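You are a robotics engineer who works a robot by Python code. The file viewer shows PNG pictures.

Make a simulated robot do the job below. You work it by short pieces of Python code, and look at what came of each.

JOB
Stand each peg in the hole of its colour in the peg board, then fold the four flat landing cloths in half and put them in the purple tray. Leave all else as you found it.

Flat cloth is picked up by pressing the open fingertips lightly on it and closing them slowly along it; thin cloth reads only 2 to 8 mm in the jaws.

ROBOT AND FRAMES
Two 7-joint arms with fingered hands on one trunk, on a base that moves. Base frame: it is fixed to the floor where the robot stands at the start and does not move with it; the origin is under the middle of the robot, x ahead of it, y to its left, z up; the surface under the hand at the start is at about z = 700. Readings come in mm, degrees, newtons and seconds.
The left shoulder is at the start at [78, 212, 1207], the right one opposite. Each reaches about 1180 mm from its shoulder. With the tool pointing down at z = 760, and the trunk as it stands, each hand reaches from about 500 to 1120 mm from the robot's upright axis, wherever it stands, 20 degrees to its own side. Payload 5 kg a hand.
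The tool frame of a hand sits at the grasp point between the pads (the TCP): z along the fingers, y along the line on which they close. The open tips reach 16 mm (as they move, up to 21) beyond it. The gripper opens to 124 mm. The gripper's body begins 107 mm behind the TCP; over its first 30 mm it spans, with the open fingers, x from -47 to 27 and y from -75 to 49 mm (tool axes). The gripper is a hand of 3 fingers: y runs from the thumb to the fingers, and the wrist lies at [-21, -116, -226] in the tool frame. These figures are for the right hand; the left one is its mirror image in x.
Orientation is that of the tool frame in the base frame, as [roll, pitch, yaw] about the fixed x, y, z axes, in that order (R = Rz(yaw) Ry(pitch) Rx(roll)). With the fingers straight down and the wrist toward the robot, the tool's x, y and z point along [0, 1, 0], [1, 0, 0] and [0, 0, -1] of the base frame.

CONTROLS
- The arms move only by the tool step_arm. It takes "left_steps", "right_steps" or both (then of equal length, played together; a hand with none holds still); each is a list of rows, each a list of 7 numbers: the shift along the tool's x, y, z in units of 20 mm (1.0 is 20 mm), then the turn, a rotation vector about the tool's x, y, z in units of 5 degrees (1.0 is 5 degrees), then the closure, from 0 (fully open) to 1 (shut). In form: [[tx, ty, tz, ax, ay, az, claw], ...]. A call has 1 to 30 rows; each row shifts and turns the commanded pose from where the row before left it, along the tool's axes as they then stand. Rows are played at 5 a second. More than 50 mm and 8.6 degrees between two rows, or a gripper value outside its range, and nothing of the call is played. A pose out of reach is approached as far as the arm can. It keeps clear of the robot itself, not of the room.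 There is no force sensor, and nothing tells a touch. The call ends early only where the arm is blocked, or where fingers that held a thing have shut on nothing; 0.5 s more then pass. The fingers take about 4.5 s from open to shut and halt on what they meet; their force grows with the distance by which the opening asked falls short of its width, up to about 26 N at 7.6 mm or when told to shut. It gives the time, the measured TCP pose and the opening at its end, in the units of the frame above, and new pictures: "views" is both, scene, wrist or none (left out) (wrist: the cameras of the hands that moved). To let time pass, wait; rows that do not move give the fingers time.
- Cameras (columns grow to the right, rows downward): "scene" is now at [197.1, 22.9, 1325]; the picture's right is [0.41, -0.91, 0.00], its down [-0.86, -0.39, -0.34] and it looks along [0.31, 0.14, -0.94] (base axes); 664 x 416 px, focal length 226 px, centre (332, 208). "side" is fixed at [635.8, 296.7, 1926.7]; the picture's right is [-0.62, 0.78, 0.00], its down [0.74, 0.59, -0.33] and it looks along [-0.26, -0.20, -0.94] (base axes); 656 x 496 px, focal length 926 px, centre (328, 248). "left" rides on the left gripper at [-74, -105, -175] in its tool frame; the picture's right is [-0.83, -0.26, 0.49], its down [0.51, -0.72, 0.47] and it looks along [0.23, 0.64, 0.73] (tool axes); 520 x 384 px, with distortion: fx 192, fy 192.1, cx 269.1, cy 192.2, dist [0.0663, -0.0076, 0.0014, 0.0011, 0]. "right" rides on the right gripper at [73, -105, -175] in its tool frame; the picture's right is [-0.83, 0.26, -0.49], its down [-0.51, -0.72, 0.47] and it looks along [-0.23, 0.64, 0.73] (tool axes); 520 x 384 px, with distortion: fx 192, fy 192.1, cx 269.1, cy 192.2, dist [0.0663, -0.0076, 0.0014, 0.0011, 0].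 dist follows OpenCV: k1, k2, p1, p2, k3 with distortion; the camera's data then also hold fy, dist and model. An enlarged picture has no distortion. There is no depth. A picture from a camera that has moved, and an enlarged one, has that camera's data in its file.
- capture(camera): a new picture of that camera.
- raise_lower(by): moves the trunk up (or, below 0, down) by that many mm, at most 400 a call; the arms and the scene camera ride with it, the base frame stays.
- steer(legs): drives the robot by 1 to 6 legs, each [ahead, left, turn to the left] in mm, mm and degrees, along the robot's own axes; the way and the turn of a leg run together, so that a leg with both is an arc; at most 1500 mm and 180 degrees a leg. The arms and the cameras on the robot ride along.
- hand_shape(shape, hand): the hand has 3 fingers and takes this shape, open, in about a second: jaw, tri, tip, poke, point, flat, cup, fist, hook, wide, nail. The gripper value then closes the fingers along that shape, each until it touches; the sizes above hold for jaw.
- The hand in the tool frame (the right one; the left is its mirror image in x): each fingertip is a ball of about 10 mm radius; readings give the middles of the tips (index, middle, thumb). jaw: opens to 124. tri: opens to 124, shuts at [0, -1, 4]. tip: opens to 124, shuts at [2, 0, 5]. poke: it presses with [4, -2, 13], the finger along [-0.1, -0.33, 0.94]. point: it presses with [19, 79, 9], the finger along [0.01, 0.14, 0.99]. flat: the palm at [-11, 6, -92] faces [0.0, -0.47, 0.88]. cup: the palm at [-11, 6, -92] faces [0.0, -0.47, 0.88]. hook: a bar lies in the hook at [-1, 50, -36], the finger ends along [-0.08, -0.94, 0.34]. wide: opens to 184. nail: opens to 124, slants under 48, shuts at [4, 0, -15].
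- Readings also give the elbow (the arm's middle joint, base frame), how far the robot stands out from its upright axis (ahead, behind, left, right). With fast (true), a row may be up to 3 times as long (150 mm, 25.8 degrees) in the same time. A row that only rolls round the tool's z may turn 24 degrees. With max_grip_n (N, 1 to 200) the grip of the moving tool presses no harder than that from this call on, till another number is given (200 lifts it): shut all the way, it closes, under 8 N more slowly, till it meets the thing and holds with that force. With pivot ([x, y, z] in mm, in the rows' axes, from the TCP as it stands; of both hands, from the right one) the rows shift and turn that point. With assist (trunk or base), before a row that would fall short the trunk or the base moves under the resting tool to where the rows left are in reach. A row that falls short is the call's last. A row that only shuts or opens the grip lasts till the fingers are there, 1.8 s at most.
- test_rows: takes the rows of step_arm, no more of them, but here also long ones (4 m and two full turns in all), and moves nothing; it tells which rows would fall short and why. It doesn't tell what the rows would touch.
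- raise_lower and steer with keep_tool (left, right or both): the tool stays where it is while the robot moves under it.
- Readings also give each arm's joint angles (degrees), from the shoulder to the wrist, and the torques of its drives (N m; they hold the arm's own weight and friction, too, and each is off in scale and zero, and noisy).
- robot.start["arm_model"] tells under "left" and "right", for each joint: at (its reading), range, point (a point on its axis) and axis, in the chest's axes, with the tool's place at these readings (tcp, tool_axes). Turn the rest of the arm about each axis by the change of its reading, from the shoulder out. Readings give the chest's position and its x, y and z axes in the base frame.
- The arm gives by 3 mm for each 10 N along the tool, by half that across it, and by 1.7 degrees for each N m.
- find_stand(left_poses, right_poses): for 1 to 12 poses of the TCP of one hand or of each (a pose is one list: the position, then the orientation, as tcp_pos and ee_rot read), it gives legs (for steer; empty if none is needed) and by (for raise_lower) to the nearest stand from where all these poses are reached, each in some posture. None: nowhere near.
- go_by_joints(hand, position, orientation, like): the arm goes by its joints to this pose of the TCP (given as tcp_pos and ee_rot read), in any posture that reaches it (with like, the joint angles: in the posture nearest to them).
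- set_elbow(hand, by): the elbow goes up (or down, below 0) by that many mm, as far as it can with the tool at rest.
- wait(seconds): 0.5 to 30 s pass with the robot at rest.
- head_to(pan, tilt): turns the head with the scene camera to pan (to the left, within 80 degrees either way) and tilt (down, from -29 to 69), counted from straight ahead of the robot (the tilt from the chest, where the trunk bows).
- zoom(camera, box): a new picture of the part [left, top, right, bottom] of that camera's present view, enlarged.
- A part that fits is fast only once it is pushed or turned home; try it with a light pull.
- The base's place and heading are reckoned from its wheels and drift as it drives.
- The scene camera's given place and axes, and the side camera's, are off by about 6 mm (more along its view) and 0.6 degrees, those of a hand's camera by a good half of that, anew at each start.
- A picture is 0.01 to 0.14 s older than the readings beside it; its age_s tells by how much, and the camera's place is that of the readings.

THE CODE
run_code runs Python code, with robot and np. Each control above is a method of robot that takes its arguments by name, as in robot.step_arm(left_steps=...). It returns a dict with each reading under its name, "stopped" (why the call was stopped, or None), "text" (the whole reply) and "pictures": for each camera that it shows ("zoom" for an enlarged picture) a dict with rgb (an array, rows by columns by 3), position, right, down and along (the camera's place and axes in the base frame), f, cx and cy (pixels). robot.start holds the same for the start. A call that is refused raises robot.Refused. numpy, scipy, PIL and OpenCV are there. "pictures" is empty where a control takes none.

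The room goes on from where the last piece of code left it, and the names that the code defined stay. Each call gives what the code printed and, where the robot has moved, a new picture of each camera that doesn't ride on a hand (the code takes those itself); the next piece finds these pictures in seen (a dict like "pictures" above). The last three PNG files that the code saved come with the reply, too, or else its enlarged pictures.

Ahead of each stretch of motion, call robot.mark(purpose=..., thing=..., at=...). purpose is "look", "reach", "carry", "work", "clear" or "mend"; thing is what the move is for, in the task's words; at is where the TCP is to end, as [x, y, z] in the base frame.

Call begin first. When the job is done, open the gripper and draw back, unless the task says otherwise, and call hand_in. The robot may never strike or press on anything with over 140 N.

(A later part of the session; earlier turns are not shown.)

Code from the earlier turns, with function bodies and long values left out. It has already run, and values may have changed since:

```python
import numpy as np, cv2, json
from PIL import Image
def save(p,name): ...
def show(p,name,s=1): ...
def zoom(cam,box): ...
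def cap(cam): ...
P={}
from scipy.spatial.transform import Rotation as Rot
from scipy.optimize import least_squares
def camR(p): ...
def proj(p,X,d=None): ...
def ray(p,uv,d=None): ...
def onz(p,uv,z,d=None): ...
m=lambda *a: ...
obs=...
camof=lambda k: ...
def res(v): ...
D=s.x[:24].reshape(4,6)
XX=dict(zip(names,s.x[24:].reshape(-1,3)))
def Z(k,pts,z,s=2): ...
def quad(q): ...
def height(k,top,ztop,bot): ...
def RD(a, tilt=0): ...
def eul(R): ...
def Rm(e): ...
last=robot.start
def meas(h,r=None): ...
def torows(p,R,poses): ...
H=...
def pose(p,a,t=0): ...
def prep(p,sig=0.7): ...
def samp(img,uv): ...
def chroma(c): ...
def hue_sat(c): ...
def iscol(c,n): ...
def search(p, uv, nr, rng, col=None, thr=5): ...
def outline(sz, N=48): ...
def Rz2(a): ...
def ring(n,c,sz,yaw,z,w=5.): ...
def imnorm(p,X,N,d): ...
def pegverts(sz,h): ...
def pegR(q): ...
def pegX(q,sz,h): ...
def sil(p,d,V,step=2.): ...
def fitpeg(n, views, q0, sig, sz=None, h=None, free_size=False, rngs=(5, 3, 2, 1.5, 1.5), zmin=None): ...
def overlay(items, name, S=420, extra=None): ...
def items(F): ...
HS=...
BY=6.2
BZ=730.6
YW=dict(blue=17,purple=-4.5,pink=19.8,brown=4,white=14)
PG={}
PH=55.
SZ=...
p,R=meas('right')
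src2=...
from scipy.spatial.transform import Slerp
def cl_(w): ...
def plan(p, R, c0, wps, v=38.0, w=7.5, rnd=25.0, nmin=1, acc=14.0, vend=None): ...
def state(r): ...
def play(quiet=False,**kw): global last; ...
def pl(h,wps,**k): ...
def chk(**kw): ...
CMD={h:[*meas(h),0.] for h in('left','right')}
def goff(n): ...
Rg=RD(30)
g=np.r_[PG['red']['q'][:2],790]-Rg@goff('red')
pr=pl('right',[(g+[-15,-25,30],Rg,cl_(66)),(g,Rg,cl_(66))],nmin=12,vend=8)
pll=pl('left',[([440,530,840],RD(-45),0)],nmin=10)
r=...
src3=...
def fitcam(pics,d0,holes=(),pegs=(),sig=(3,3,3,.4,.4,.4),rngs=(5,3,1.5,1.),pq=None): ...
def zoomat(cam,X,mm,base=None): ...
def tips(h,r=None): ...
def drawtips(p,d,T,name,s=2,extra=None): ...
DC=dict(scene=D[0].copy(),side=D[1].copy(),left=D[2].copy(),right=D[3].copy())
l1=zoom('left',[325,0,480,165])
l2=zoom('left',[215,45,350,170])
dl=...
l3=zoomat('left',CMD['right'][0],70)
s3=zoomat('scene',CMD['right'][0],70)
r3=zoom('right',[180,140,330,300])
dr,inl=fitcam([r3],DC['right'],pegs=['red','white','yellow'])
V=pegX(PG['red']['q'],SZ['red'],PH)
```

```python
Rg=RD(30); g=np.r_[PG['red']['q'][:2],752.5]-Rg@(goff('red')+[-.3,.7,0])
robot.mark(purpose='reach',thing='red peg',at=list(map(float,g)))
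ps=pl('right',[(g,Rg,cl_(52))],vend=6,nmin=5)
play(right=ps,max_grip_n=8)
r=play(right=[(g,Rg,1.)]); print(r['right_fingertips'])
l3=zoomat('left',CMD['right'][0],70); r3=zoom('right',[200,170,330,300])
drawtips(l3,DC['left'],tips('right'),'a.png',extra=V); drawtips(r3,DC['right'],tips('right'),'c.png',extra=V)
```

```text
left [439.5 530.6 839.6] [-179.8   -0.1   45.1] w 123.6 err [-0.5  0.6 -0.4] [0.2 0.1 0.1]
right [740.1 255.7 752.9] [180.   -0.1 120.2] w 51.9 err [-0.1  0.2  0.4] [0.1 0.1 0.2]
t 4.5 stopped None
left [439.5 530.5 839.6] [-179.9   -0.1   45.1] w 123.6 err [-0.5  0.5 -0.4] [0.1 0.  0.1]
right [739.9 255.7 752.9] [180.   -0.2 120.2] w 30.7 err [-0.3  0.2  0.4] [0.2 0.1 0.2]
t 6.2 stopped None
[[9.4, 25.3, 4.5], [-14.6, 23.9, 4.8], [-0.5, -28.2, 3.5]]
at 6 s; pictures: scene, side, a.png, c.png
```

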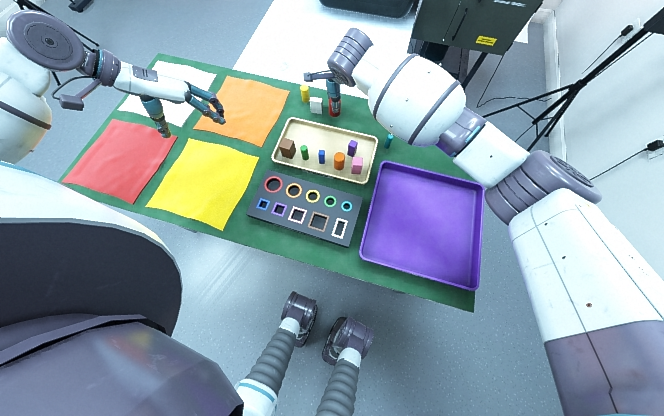

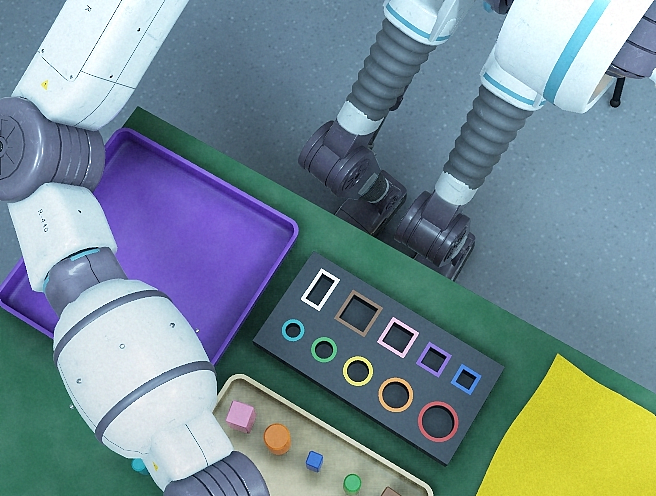

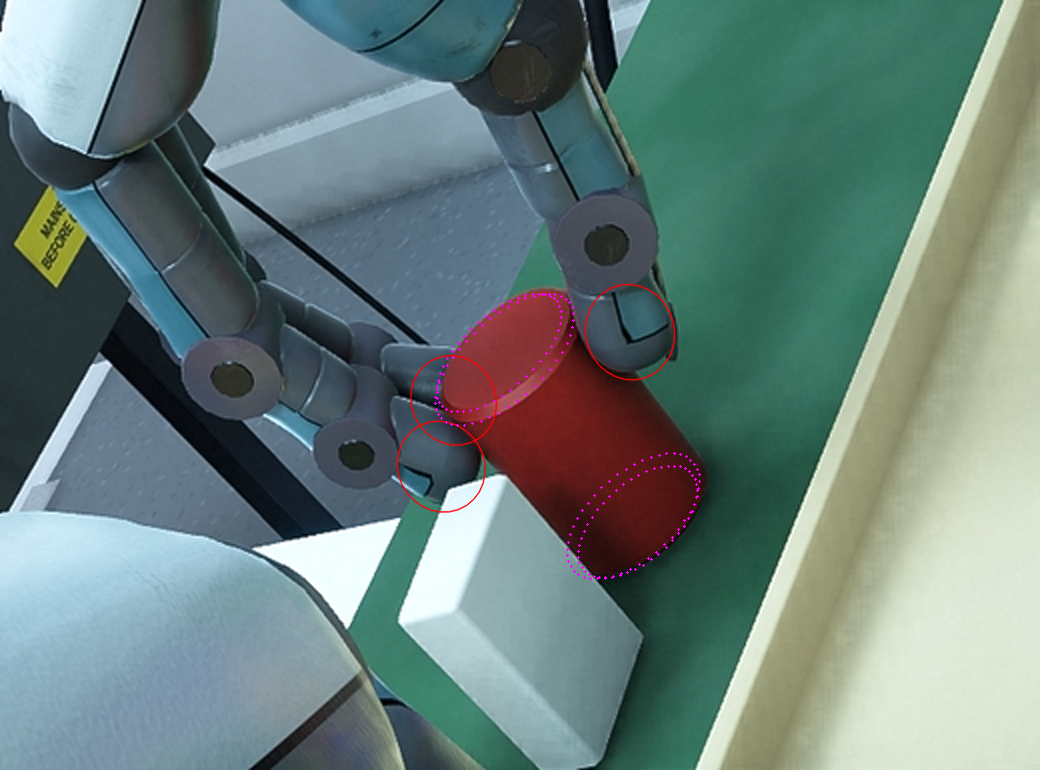

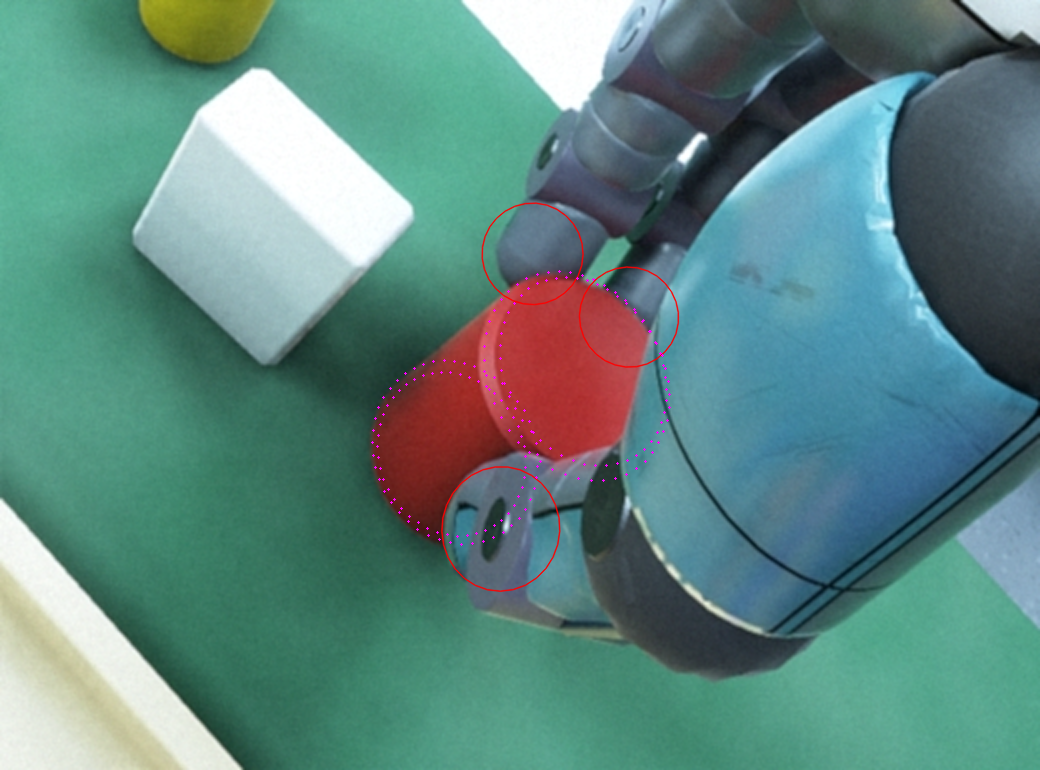

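```python
src4=r'''
def T_of(q): T=np.eye(4); T[:3,:3]=pegR(q); T[:3,3]=q[:3]; return T
def q_of(T):
    z=T[:3,2]; ax=np.cross([0,0,1],z); s=np.linalg.norm(ax); rv=ax/(s+1e-12)*np.arcsin(min(s,1)); Y=Rot.from_rotvec(rv).as_matrix().T@T[:3,:3]
    return np.r_[T[:3,3],np.degrees(rv[:2]),np.degrees(np.arctan2(Y[1,0],Y[0,0]))]
def Tc(h='right'): T=np.eye(4); T[:3,:3]=CMD[h][1]; T[:3,3]=CMD[h][0]; return T
DONE=[]
def look(n,qp,sig=(3,3,3,3,3,3),fitz=None,rngs=(4,3,2,1.5,1),name='a.png',use=('left','right','scene','side')):
    c=qp[:3]+[0,0,22]; views=[]
    near=[k for k in H if k!=n and k not in DONE]
    for cam in use:
        z=zoomat(cam,c,50); d=DC[cam]
        if cam=='right':
            wide=zoomat(cam,c,130); d,inl=fitcam([wide,z],DC[cam],holes=[k for k in H],pegs=DONE,rngs=(4,3,1.5,1)); print(' rcam',np.round(d,1).tolist(),inl); DC['rnow']=d
        if cam=='left':
            wide=zoom('left',[325,0,480,165]); d,inl=fitcam([wide],DC[cam],holes=list(H),sig=(1,1,1,.1,.1,.1),rngs=(1.5,1)); DC[cam]=d
        views.append((z,d))
    sg=np.array(sig,float)
    if len(SZ[n])==1: sg[5]=.01
    F=fitpeg(n,views,qp,sg,rngs=rngs,zmin=fitz)
    print(' peg',n,F['q'],'sd',np.round(F['sd'],2).tolist(),F['inl'],[len(o[2]) for o in F['obs']],'off hole',F['q'][:2]-H[n][:2])
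    overlay(items(F),name,330,extra=ring(n,H[n],HS[n],BY,BZ)[0][:48]); return F
'''
exec(src4)
n='red'; held=np.linalg.inv(Tc())@T_of(PG[n]['q']+[-.8,0,0,0,0,0])
BIAS=np.zeros(3)
tgt=T_of(np.r_[H[n][:2],BZ+5,0,0,0])@np.linalg.inv(held)
p0=CMD['right'][0]; pt=tgt[:3,3]
ps=pl('right',[(np.r_[p0[:2],835],CMD['right'][1],1),(np.r_[pt[:2],835],tgt[:3,:3],1),(pt,tgt[:3,:3],1)],vend=6,rnd=22)
if chk(right=ps):
    robot.mark(purpose='carry',thing='red peg',at=list(map(float,pt)))
    play(right=ps); F=look(n,q_of(Tc()@held))
```

```text
test ['every row is in reach']
left [439.5 530.6 839.6] [-179.9   -0.1   45.1] w 123.6 err [-0.5  0.6 -0.4] [0.1 0.  0.1]
right [401.2 301.4 784.5] [-179.9   -0.1  120. ] w 30.2 err [-0.6  0.4  0.2] [0.  0.1 0. ]
t 9.7 stopped None
 rcam [2.7, -1.7, -1.4, -0.2, -0.1, -0.0] (420, 444)
 peg red [403.2 298.6 735.4  -0.1  -0.    0. ] sd [0.08, 0.11, 0.06, 0.16, 0.15, 0.01] (298, 446) [298, 148, 0, 0] off hole [-0.8 -0.2]
at 10 s; pictures: scene, side, a.png
```

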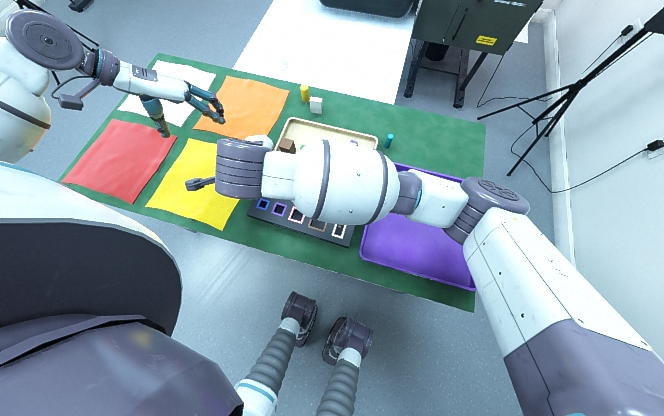

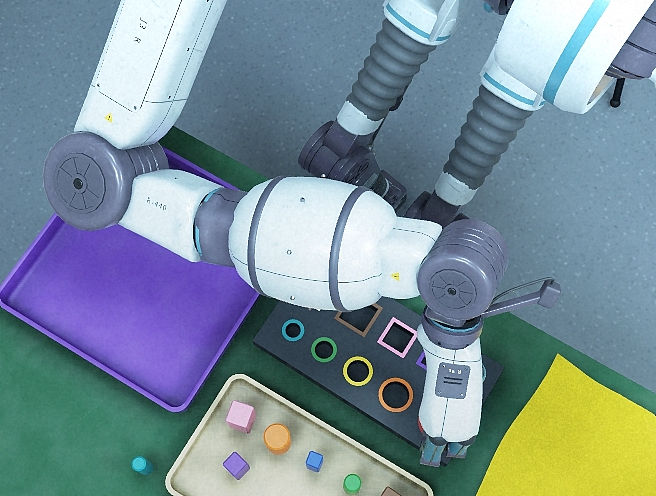

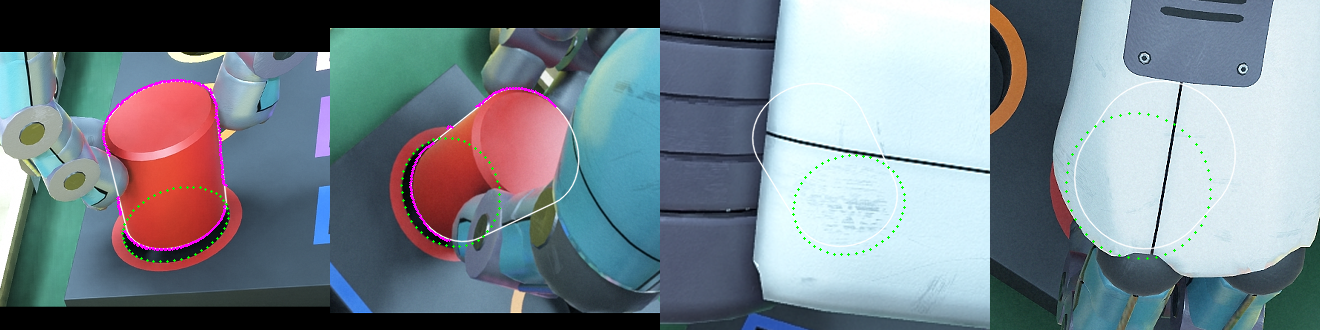

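```python
def resid(F):
    for p,d,I,J,T,N,e in F['obs']:
        if len(I):
            V=F['V']; r=((proj(p,V[I]*(1-T)+V[J]*T,d)-e)*N).sum(1); print('  f',p['f'],len(r),np.percentile(r,[10,30,50,70,90]))
resid(F)
F=look(n,F['q'],use=('left','right')); resid(F)
overlay(items(F),'a.png',650,extra=ring(n,H[n],HS[n],BY,BZ)[0])
```

```text
f 1155.6 298 [-2.2 -1.3 -0.5 -0.2  0.5]
  f 885.0 148 [-1.9 -0.4 -0.1  0.2  0.6]
 rcam [2.5, -1.3, -1.6, -0.1, -0.0, -0.0] (418, 447)
 peg red [403.2 298.6 735.3  -0.2   0.1   0. ] sd [0.08, 0.11, 0.06, 0.17, 0.15, 0.01] (300, 451) [299, 152] off hole [-0.8 -0.3]
  f 1155.6 299 [-2.6 -1.4 -0.5 -0.2  0.5]
  f 885.0 152 [-1.5 -0.3 -0.1  0.2  0.6]
at 10 s; pictures: a.png
```

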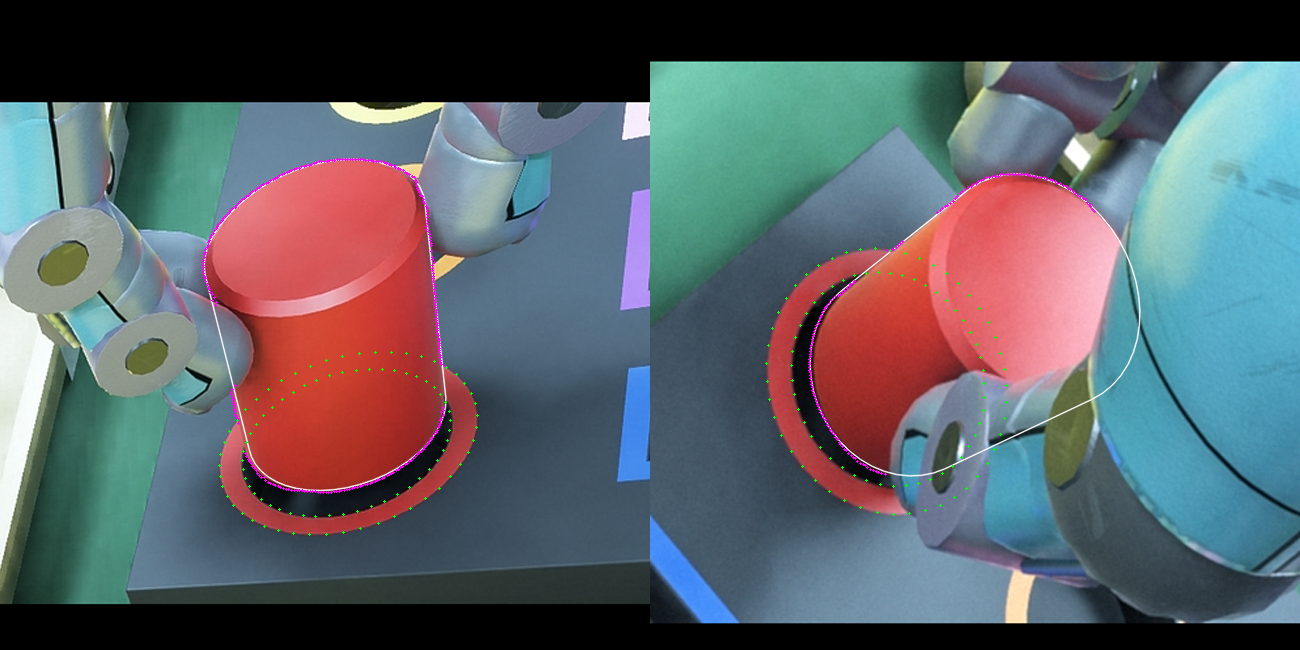

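```python
def insert(n,F,zb=710.3,rot=True):
    q=F['q']; Tp=T_of(q); held=np.linalg.inv(Tc())@Tp
    yaw=q[5] if len(SZ[n])==1 else BY+90*np.round((q[5]-BY)/90)
    tl=q[3:5] if np.hypot(*q[3:5])<.8 else np.zeros(2)
    ps=[]
    zs=[q[2]-1.0,BZ+1.5,BZ-2,BZ-7,BZ-13,zb+2.5,zb]
    for z in zs:
        T=T_of(np.r_[H[n][:2],z,tl,yaw])@np.linalg.inv(held); ps.append((T[:3,3],T[:3,:3],1.))
    robot.mark(purpose='carry',thing=n+' peg',at=list(map(float,ps[-1][0])))
    play(right=ps)
    return look(n,q_of(Tc()@held),use=('left','right'),fitz=BZ+2,rngs=(3,2,1.5,1))
F2=insert('red',F)
```

```text
left [439.3 530.6 839.6] [-179.9   -0.1   45.2] w 123.6 err [-0.7  0.6 -0.4] [0.1 0.  0.2]
right [402.  301.9 761.3] [-180.    -0.2  120.1] w 31.1 err [-0.6  0.6  2. ] [0.2 0.1 0.1]
t 11.6 stopped None
 rcam [1.8, -0.2, 0.6, -0.2, -0.1, 0.0] (358, 378)
 peg red [403.7 298.5 713.    0.3   0.6   0. ] sd [0.29, 0.29, 0.08, 0.39, 0.4, 0.01] (198, 217) [153, 64] off hole [-0.2 -0.4]
at 12 s; pictures: scene, side, a.png
```

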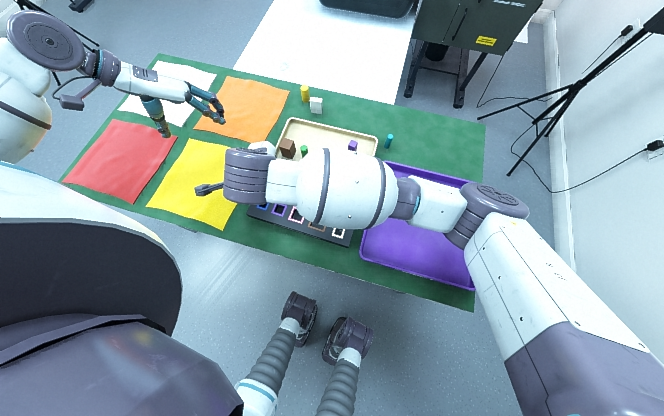

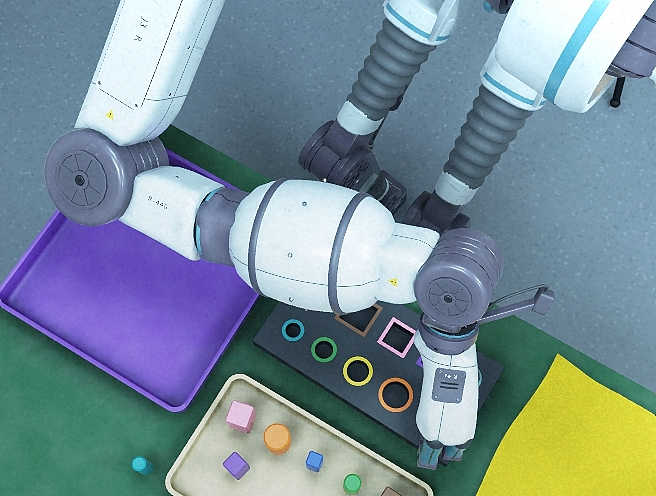

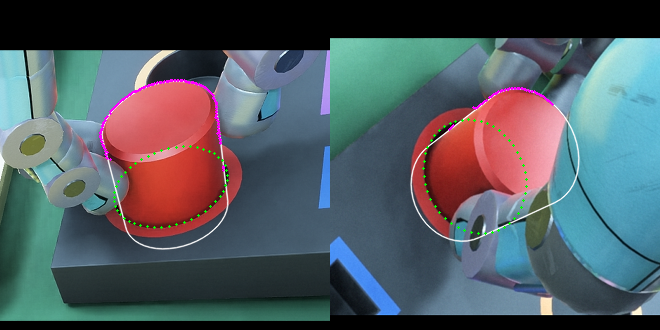

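```python
DH=np.array([1.89,-1.03,-1.36,-0.17,0.13,0.33]); ZF=712.7
def gw(n):  # expected reading when held
    r=SZ[n][0]/2
    if len(SZ[n])==1: return (r+9)+np.sqrt((r+8.5)**2-12**2)-22.5
    return SZ[n][0]-4-(2.5 if r<9 and n!='white' else 0)
def release(n,F,more=13):
    robot.mark(purpose='clear',thing=n+' peg',at=list(map(float,CMD['right'][0]+[0,0,45])))
    play(right=[(CMD['right'][0],CMD['right'][1],cl_(last['right_grip_width']+more))],quiet=True)
    PG[n]=dict(q=np.r_[F['q'][:2],ZF,0,0,F['q'][5]]); DONE.append(n)
def pre(n,a,more=19):
    Rg=RD(a); q=PG[n]['q']; g=np.r_[q[:2],q[2]+PH+30]-Rg@goff(n); p0,R0,c0=CMD['right']; c=cl_(gw(n)+more)
    ps=pl('right',[(np.r_[p0[:2],812],R0,c0),(np.r_[g[:2],812],Rg,c),(g,Rg,c)],vend=8,rnd=18)
    assert chk(right=ps)
    robot.mark(purpose='reach',thing=n+' peg',at=list(map(float,g)))
    play(right=ps)
    z=zoomat('right',q[:3]+[0,0,28],48)
    F=fitpeg(n,[(z,DH)],q,[3,3,1.,.01,.01,2 if len(SZ[n])>1 else .01],rngs=(4,3,2,1.5,1))
    print(' pre',n,F['q'],'shift',F['q']-q,F['inl'])
    overlay(items(F),'p.png',400); return F
release('red',F2)
Fp=pre('white',12.9)
```

```text
test ['every row is in reach']
left [439.5 530.6 839.5] [-179.9   -0.1   45.1] w 123.6 err [-0.5  0.6 -0.5] [0.1 0.  0.1]
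right [720.4 312.8 788.8] [-179.9   -0.2  103. ] w 31.4 err [-0.2 -0.2  0.2] [0.2 0.1 0.1]
t 15.8 stopped None
 pre white [722.1 309.8 701.4   0.   -0.   13.1] shift [ 0.9 -0.3 -2.2  0.  -0.   0.2] (219, 238)
at 16 s; pictures: scene, side, p.png
```

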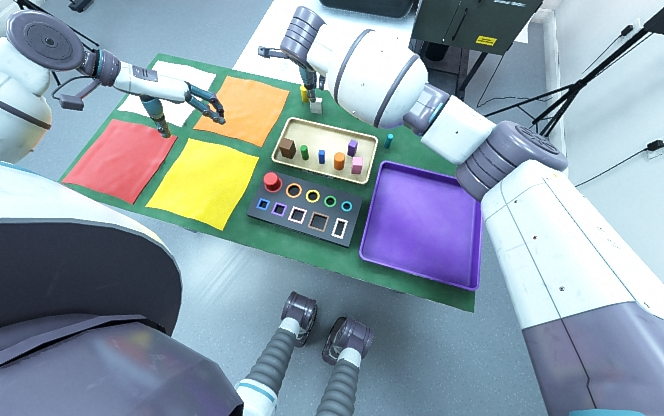

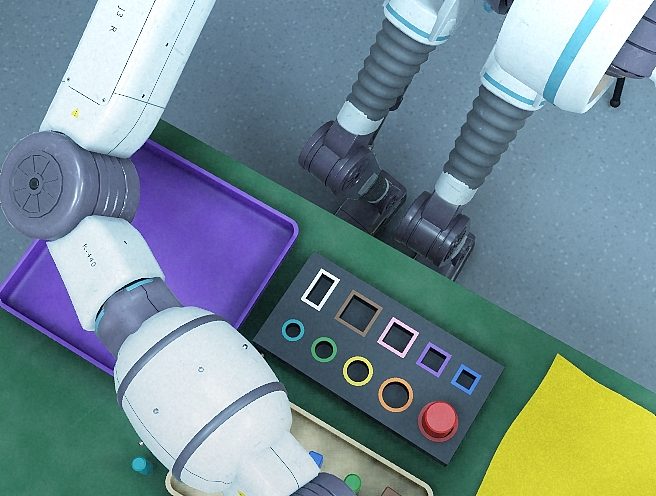

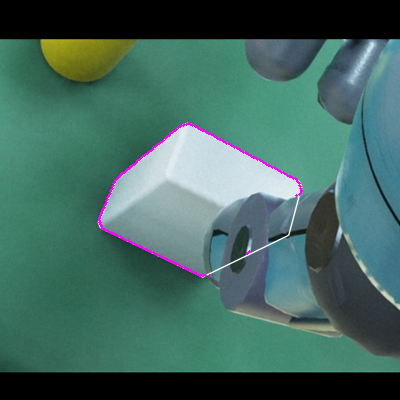

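```python
def flat(Fp,n):
    q=Fp['q'].copy(); c,_=ray(Fp['obs'][0][0],[0,0],DH); v=q[:3]+[0,0,35]-c
    q[:3]+=v*(PG[n]['q'][2]-q[2])/v[2]; return q
def grasp(n,Fp,a_end=None):
    global held
    q=flat(Fp,n); print(' shift',q[:2]-PG[n]['q'][:2]); assert np.linalg.norm(q[:2]-PG[n]['q'][:2])<3.5
    Rg=CMD['right'][1]; g=np.r_[q[:2],q[2]+PH-6]-Rg@goff(n)
    robot.mark(purpose='reach',thing=n+' peg',at=list(map(float,g)))
    ps=pl('right',[(g,Rg,cl_(gw(n)+14))],vend=6,nmin=4)
    play(right=ps,quiet=True,max_grip_n=8)
    r=play(right=[(g,Rg,1.)],quiet=True); print(' grip',r['right_grip_width'],'expected',round(gw(n),1),r['right_fingertips'])
    assert abs(r['right_grip_width']-gw(n))<5
    held=np.linalg.inv(Tc())@T_of(q)
def carry(n,a,dz=5):
    p0,R0,_=CMD['right']; R1=RD(a); pt=np.r_[H[n][:2],BZ+dz]-R1@held[:3,3]+BIAS
    ps=pl('right',[(np.r_[p0[:2],838],R0,1),(np.r_[pt[:2],838],R1,1),(pt,R1,1)],vend=6,rnd=18)
    assert chk(right=ps)
    robot.mark(purpose='carry',thing=n+' peg',at=list(map(float,pt)))
    play(right=ps); qp=q_of(Tc()@held)
    F=look(n,qp,use=('left','right')); print(' vs predicted',F['q']-qp)
    overlay(items(F),'a.png',600,extra=ring(n,H[n],HS[n],BY,BZ)[0]); return F
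BIAS=np.array([.6,0,0])
grasp('white',Fp)
F=carry('white',96.2)
```

```text
shift [-0.3  0.2]
 grip 13.9 expected 13.3 [[8.0, 15.9, 4.2], [-15.9, 16.9, 5.2], [-0.5, -18.1, 3.0]]
test ['every row is in reach']
left [439.9 530.2 840.1] [-179.8   -0.1   45.1] w 123.6 err [-0.1  0.2  0.1] [0.2 0.1 0.1]
right [358.7  69.4 784.7] [-179.9   -0.1 -173.8] w 12.3 err [-0.4 -0.   0.1] [-0.1  0.1  0. ]
t 22.6 stopped None
 rcam [2.8, 1.2, -1.0, -0.1, 0.1, 0.2] (287, 292)
 peg white [365.6  67.8 734.7  -0.6  -0.4  97.4] sd [0.06, 0.07, 0.05, 0.13, 0.13, 0.25] (320, 408) [221, 187] off hole [ 4.1 -1.9]
 vs predicted [ 3.5 -1.9 -0.9 -0.6 -0.4  1. ]
at 23 s; pictures: scene, side, a.png
```

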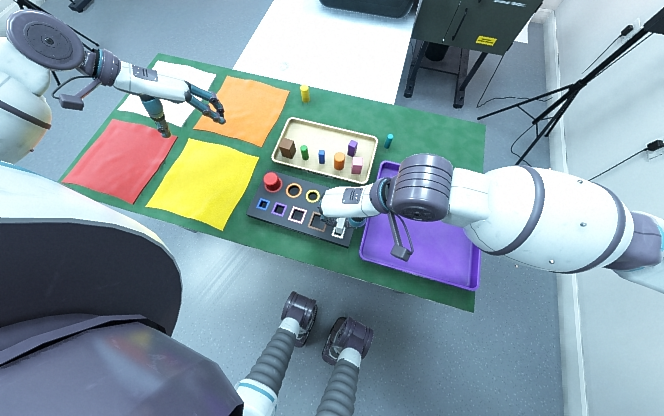

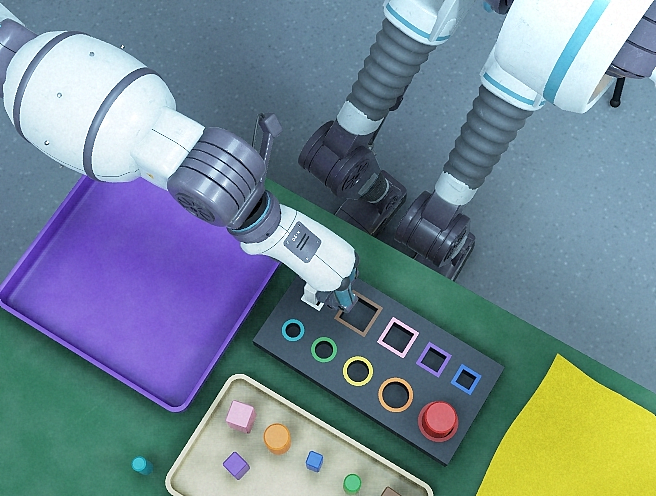

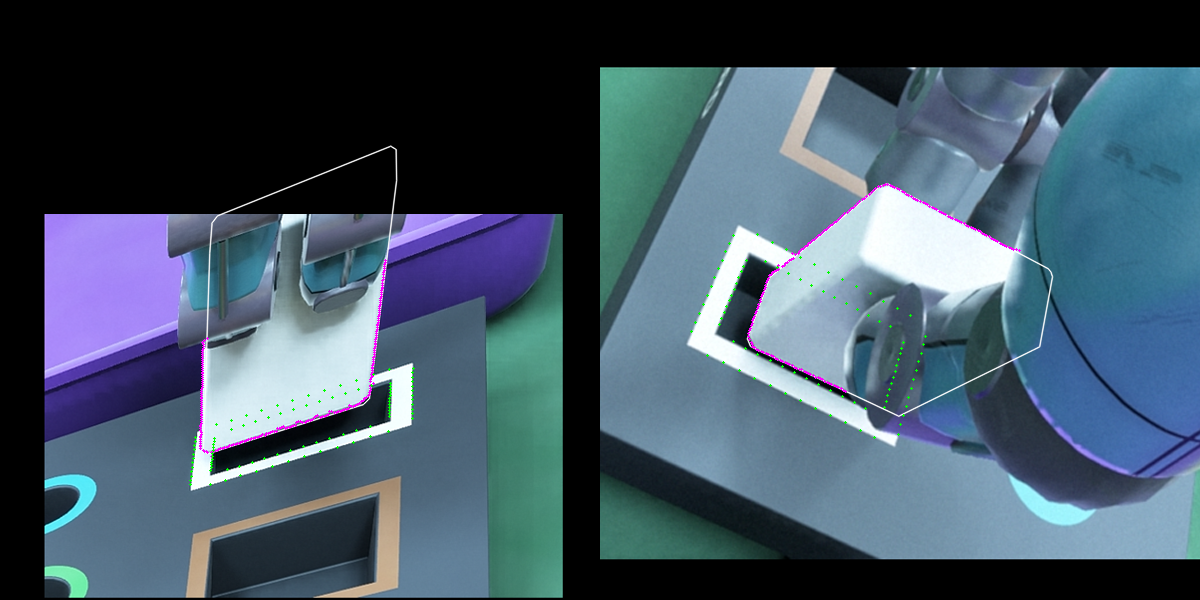

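```python
def align(n,F,z):
    q=F['q']; hd=np.linalg.inv(Tc())@T_of(q)
    yaw=q[5] if len(SZ[n])==1 else BY+90*np.round((q[5]-BY)/90)
    tl=q[3:5] if np.hypot(*q[3:5])<.8 else np.zeros(2)
    T=T_of(np.r_[H[n][:2],z,tl,yaw])@np.linalg.inv(hd)
    robot.mark(purpose='carry',thing=n+' peg',at=list(map(float,T[:3,3])))
    play(right=pl('right',[(T[:3,3],T[:3,:3],1.)],nmin=2),quiet=True)
    F=look(n,q_of(Tc()@hd),use=('left','right'),rngs=(2,1.5,1)); overlay(items(F),'a.png',500,extra=ring(n,H[n],HS[n],BY,BZ)[0]); return F
def insert(n,F,zb=712.2):
    q=F['q']; hd=np.linalg.inv(Tc())@T_of(q)
    yaw=q[5] if len(SZ[n])==1 else BY+90*np.round((q[5]-BY)/90)
    tl=q[3:5] if np.hypot(*q[3:5])<.8 else np.zeros(2)
    ps=[]; zs=[q[2]-1.0,BZ+1.2,BZ-2.5,BZ-8,BZ-14,zb] if q[2]>BZ+3.3 else [BZ+1.2,BZ-2.5,BZ-8,BZ-14,zb]
    for z in zs:
        T=T_of(np.r_[H[n][:2],z,tl,yaw])@np.linalg.inv(hd); ps.append((T[:3,3],T[:3,:3],1.))
    robot.mark(purpose='carry',thing=n+' peg',at=list(map(float,ps[-1][0])))
    play(right=ps)
    F2=look(n,q_of(Tc()@hd),sig=(1.5,1.5,4,2,2,2),use=('left','right'),fitz=BZ+2,rngs=(3,2,1.5,1),name='b.png')
    overlay(items(F2),'b.png',500,extra=ring(n,H[n],HS[n],BY,BZ)[0]); return F2
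F=align('white',F,733.3)
if np.abs(F['q'][:2]-H['white'][:2]).max()<1.2: F2=insert('white',F)
```

```text
rcam [3.0, 1.7, -0.6, -0.1, 0.0, 0.3] (284, 291)
 peg white [361.6  70.1 732.8  -0.5  -0.3  96.6] sd [0.06, 0.07, 0.05, 0.12, 0.12, 0.24] (331, 409) [221, 188] off hole [0.1 0.3]
left [439.9 530.2 840.1] [-179.9   -0.1   45.1] w 123.6 err [-0.1  0.2  0.1] [0.1 0.  0.1]
right [354.2  71.  762.7] [ 180.    -0.1 -175.2] w 12.2 err [-0.8 -0.2  0.1] [-0.   0.1  0.3]
t 24.8 stopped None
 rcam [2.4, 1.7, -0.3, -0.2, 0.2, 0.2] (214, 225)
 peg white [361.1  69.2 711.2  -1.6   0.3  97.3] sd [0.16, 0.58, 0.09, 0.71, 0.25, 0.32] (140, 171) [74, 97] off hole [-0.4 -0.6]
at 25 s; pictures: scene, side, a.png, b.png
```

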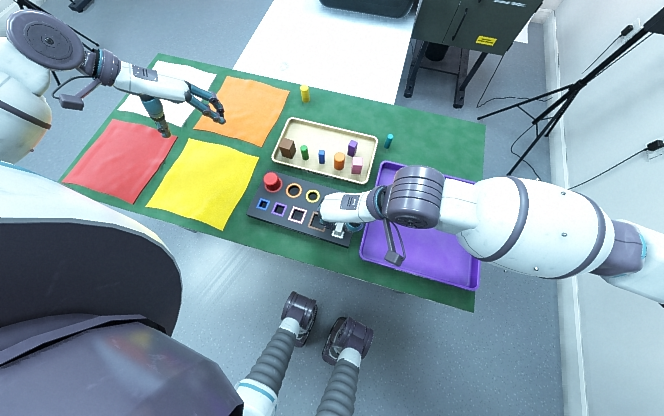

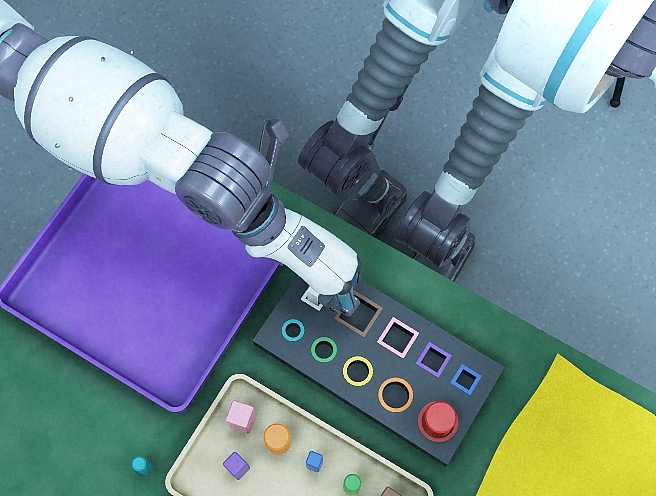

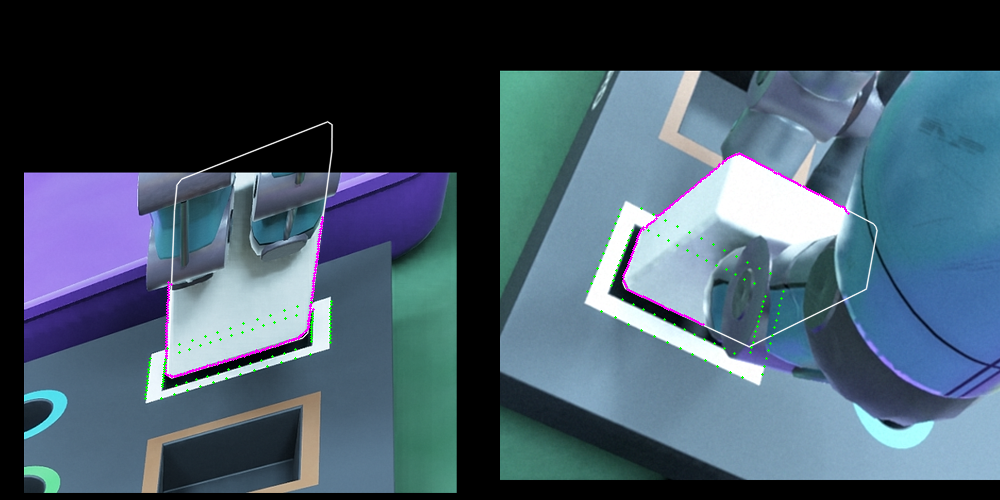

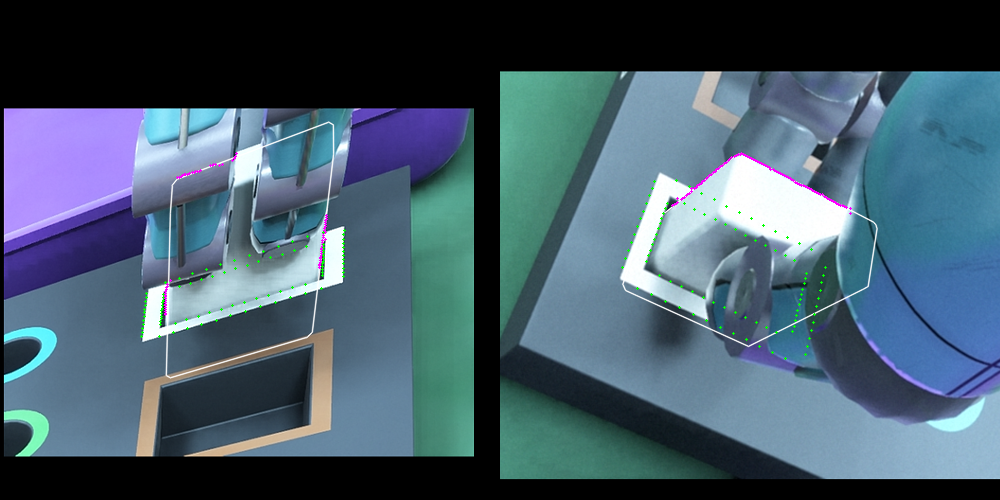

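```python
release('white',F2)
Fp=pre('brown',4.4)
def checkdone(ns):
    zs=[(zoom('side',[270,255,490,450]),DC['side']),(zoom('scene',[243,160,365,245]),DC['scene']),(zoom('left',[325,0,480,165]),DC['left'])]; it_=[]
    for n in ns:
        F=fitpeg(n,zs,PG[n]['q'],[1.5,1.5,3,1,1,2 if len(SZ[n])>1 else .01],rngs=(3,2,1.5,1),zmin=BZ+2); print(n,F['q'],F['q'][:2]-H[n][:2],F['inl']); it_+=items(F)
    overlay(it_,'c.png',400)
checkdone(['red','white'])
```

```text
test ['every row is in reach']
left [439.9 530.2 840.1] [-179.8   -0.1   45.1] w 123.6 err [-0.1  0.2  0.1] [0.2 0.1 0.1]
right [527.7 319.1 792.6] [179.7  -0.1  94.5] w 49.3 err [0.  0.2 0.4] [ 0.1 -0.3  0.1]
t 29.9 stopped None
 pre brown [528.4 315.9 706.7   0.   -0.    3.6] shift [ 0.5 -0.  -0.5  0.  -0.  -0.8] (147, 204)
red [404.1 298.4 713.1   0.    0.1   0. ] [ 0.1 -0.5] (125, 130)
white [361.3  69.8 712.   -0.2   0.1  95.8] [-0.2  0. ] (149, 159)
at 30 s; pictures: scene, side, p.png, c.png
```

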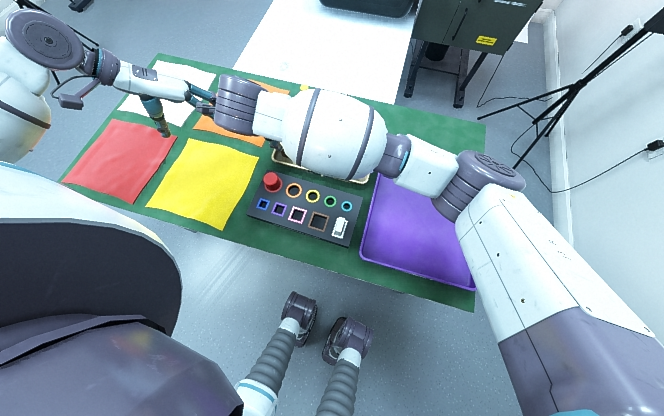

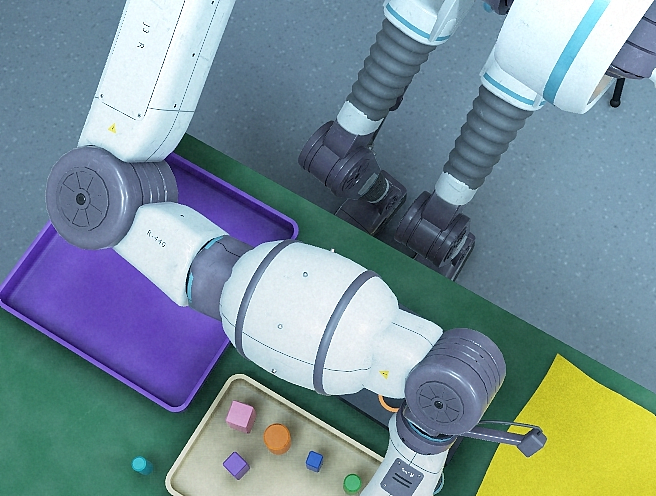

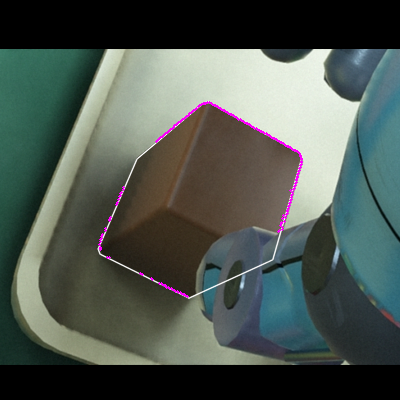

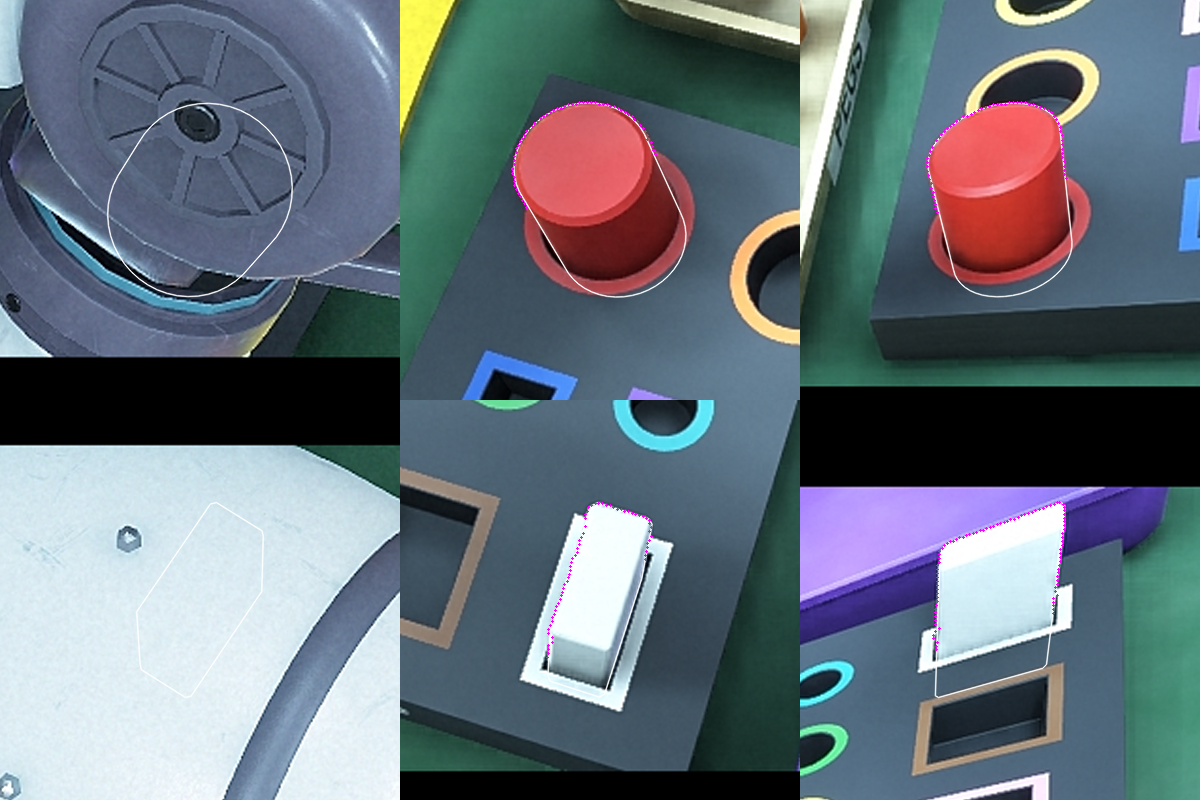

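```python
def place(n,F):
    off=np.abs(F['q'][:2]-H[n][:2]).max(); tilt=np.hypot(*F['q'][3:5]); dy=0 if len(SZ[n])==1 else abs((F['q'][5]-BY+45)%90-45)
    assert off<7 and tilt<5 and dy<10 and F['inl'][0]>120 and abs(F['q'][2]-BZ-5)<2.5
    if off>2.5 or tilt>2 or dy>3:
        F=align(n,F,733.3); assert np.abs(F['q'][:2]-H[n][:2]).max()<1.5
    return insert(n,F,712.4)
BIAS=np.array([0.,0,0])
grasp('brown',Fp)
F=carry('brown',6.2)
F2=place('brown',F)
```

```text
shift [0.3 0.1]
 grip 30.7 expected 31.0 [[8.9, 23.1, 4.9], [-16.0, 24.8, 3.6], [0.2, -28.1, 3.6]]
test ['every row is in reach']
left [439.8 530.2 839.8] [-179.8   -0.1   45.2] w 123.6 err [-0.2  0.2 -0.2] [0.2 0.1 0.2]
right [354.1 132.3 784.3] [179.9   0.1  96.3] w 30.6 err [-0.6 -0.9 -0.3] [-0.1 -0.1  0.1]
t 35.6 stopped None
 rcam [0.2, -2.7, 0.2, -0.0, 0.3, 0.1] (309, 326)
 peg brown [354.4 131.2 735.6  -1.   -0.3   4.9] sd [0.09, 0.08, 0.09, 0.18, 0.1, 0.19] (298, 492) [287, 205] off hole [-0.6  1. ]
 vs predicted [-0.6  1.  -0.  -1.  -0.3 -0.5]
left [439.7 530.3 840.1] [-179.9   -0.1   45.1] w 123.6 err [-0.3  0.3  0.1] [0.1 0.  0.1]
right [354.6 130.8 761.9] [-179.7   -1.    97.6] w 30.7 err [-0.8 -0.5  0.4] [-0.1  0.1  0.1]
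t 37.2 stopped None
 rcam [1.2, -2.1, 0.2, -0.0, 0.2, 0.1] (90, 103)
 peg brown [355.4 129.7 711.8   0.6   0.1   8. ] sd [0.21, 0.21, 0.08, 0.31, 0.22, 0.31] (232, 331) [244, 87] off hole [ 0.4 -0.5]
at 37 s; pictures: scene, side, a.png, b.png
```

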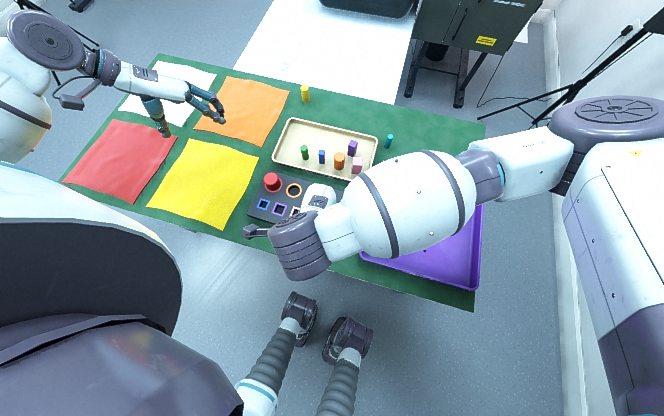

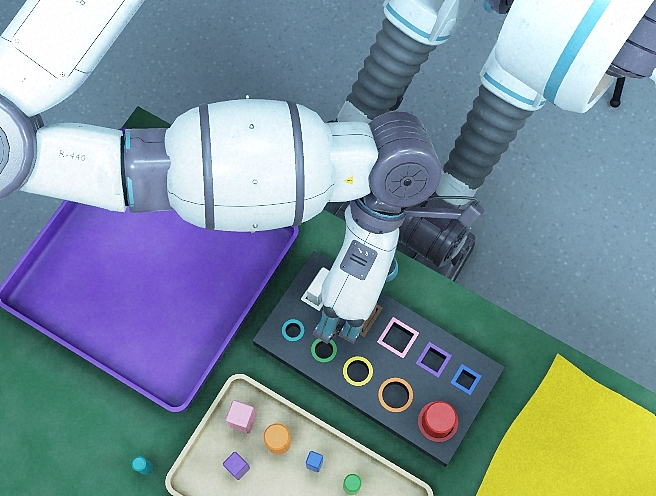

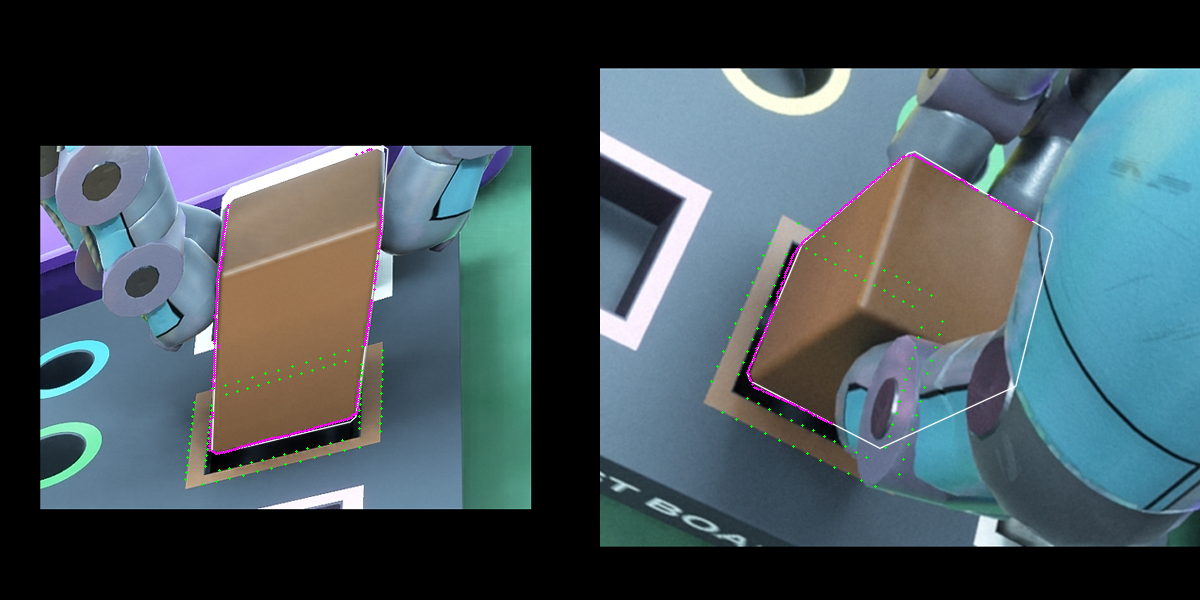

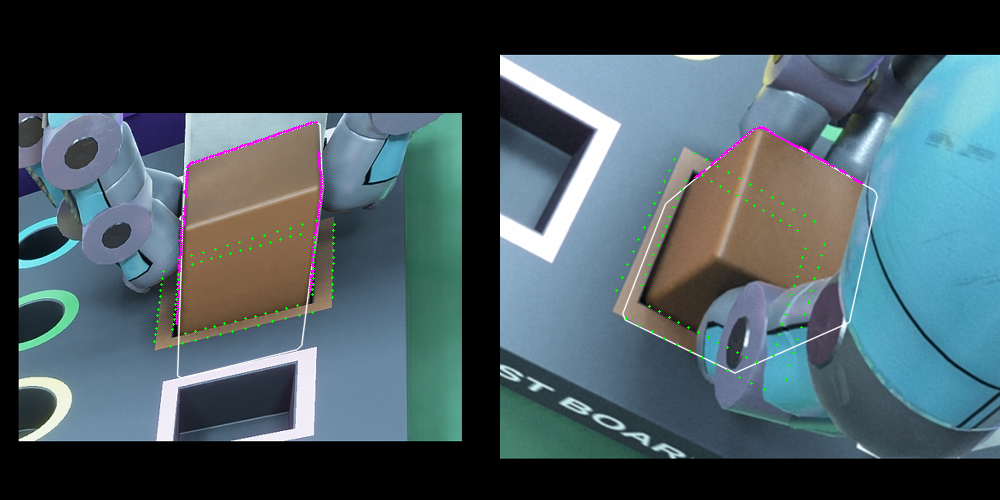

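```python
SZ.update(brown=[34.5]*2,pink=[27.8]*2,purple=[21.8]*2,blue=[16.8]*2)
def aim(n,q):
    yaw=q[5] if len(SZ[n])==1 else BY+90*np.round((q[5]-BY)/90)
    if abs(yaw-q[5])<1.0: yaw=q[5]
    return (q[3:5] if np.hypot(*q[3:5])<1.4 else np.zeros(2)),yaw
def insert(n,F,zb=712.2):
    q=F['q']; hd=np.linalg.inv(Tc())@T_of(q); tl,yaw=aim(n,q)
    ps=[]; zs=[q[2]-1.0,BZ+1.2,BZ-2.5,BZ-8,BZ-14,zb] if q[2]>BZ+3.3 else [BZ+1.2,BZ-2.5,BZ-8,BZ-14,zb]
    for z in zs:
        T=T_of(np.r_[H[n][:2],z,tl,yaw])@np.linalg.inv(hd); ps.append((T[:3,3],T[:3,:3],1.))
    robot.mark(purpose='carry',thing=n+' peg',at=list(map(float,ps[-1][0])))
    play(right=ps)
    F2=look(n,q_of(Tc()@hd),sig=(1.5,1.5,4,2,2,2),use=('left','right'),fitz=BZ+2,rngs=(3,2,1.5,1),name='b.png')
    overlay(items(F2),'b.png',500,extra=ring(n,H[n],HS[n],BY,BZ)[0]); return F2
release('brown',F2)
Fp=pre('purple',-4.4,more=17)
grasp('purple',Fp)
F=carry('purple',6.2)
```

```text
test ['every row is in reach']
left [440.  530.3 840.1] [-179.8   -0.1   45.1] w 123.6 err [0.  0.3 0.1] [0.2 0.1 0.1]
right [609.2 137.4 791.6] [179.9  -0.2  85.5] w 36.3 err [-0.   0.3 -0.4] [ 0.2 -0.1 -0.1]
t 41.5 stopped None
 pre purple [605.9 133.5 706.6   0.   -0.   -4.8] shift [-3.1 -0.6 -0.4 -0.  -0.  -0.4] (160, 173)
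 shift [-3.3 -0.4]
 grip 21.2 expected 17.8 [[7.3, 17.2, 4.5], [-15.5, 18.2, 3.9], [-0.2, -21.3, 3.3]]
test ['every row is in reach']
left [440.  530.  840.3] [-179.9   -0.1   45.1] w 123.6 err [0.  0.  0.3] [0.1 0.  0.1]
right [342.  248.4 784.9] [179.9  -0.1  96.2] w 19.9 err [-0.2 -0.7  0.3] [ 0.1 -0.1 -0. ]
t 47.5 stopped None
 rcam [0.5, -2.9, 0.2, -0.4, 0.1, -0.1] (391, 440)
 peg purple [341.9 248.7 734.1   1.4  -0.3  11.7] sd [0.07, 0.13, 0.07, 0.18, 0.11, 0.27] (289, 377) [239, 138] off hole [-0.6  2.6]
 vs predicted [-0.6  2.6 -1.5  1.4 -0.3  5.9]
at 47 s; pictures: scene, side, p.png, a.png
```

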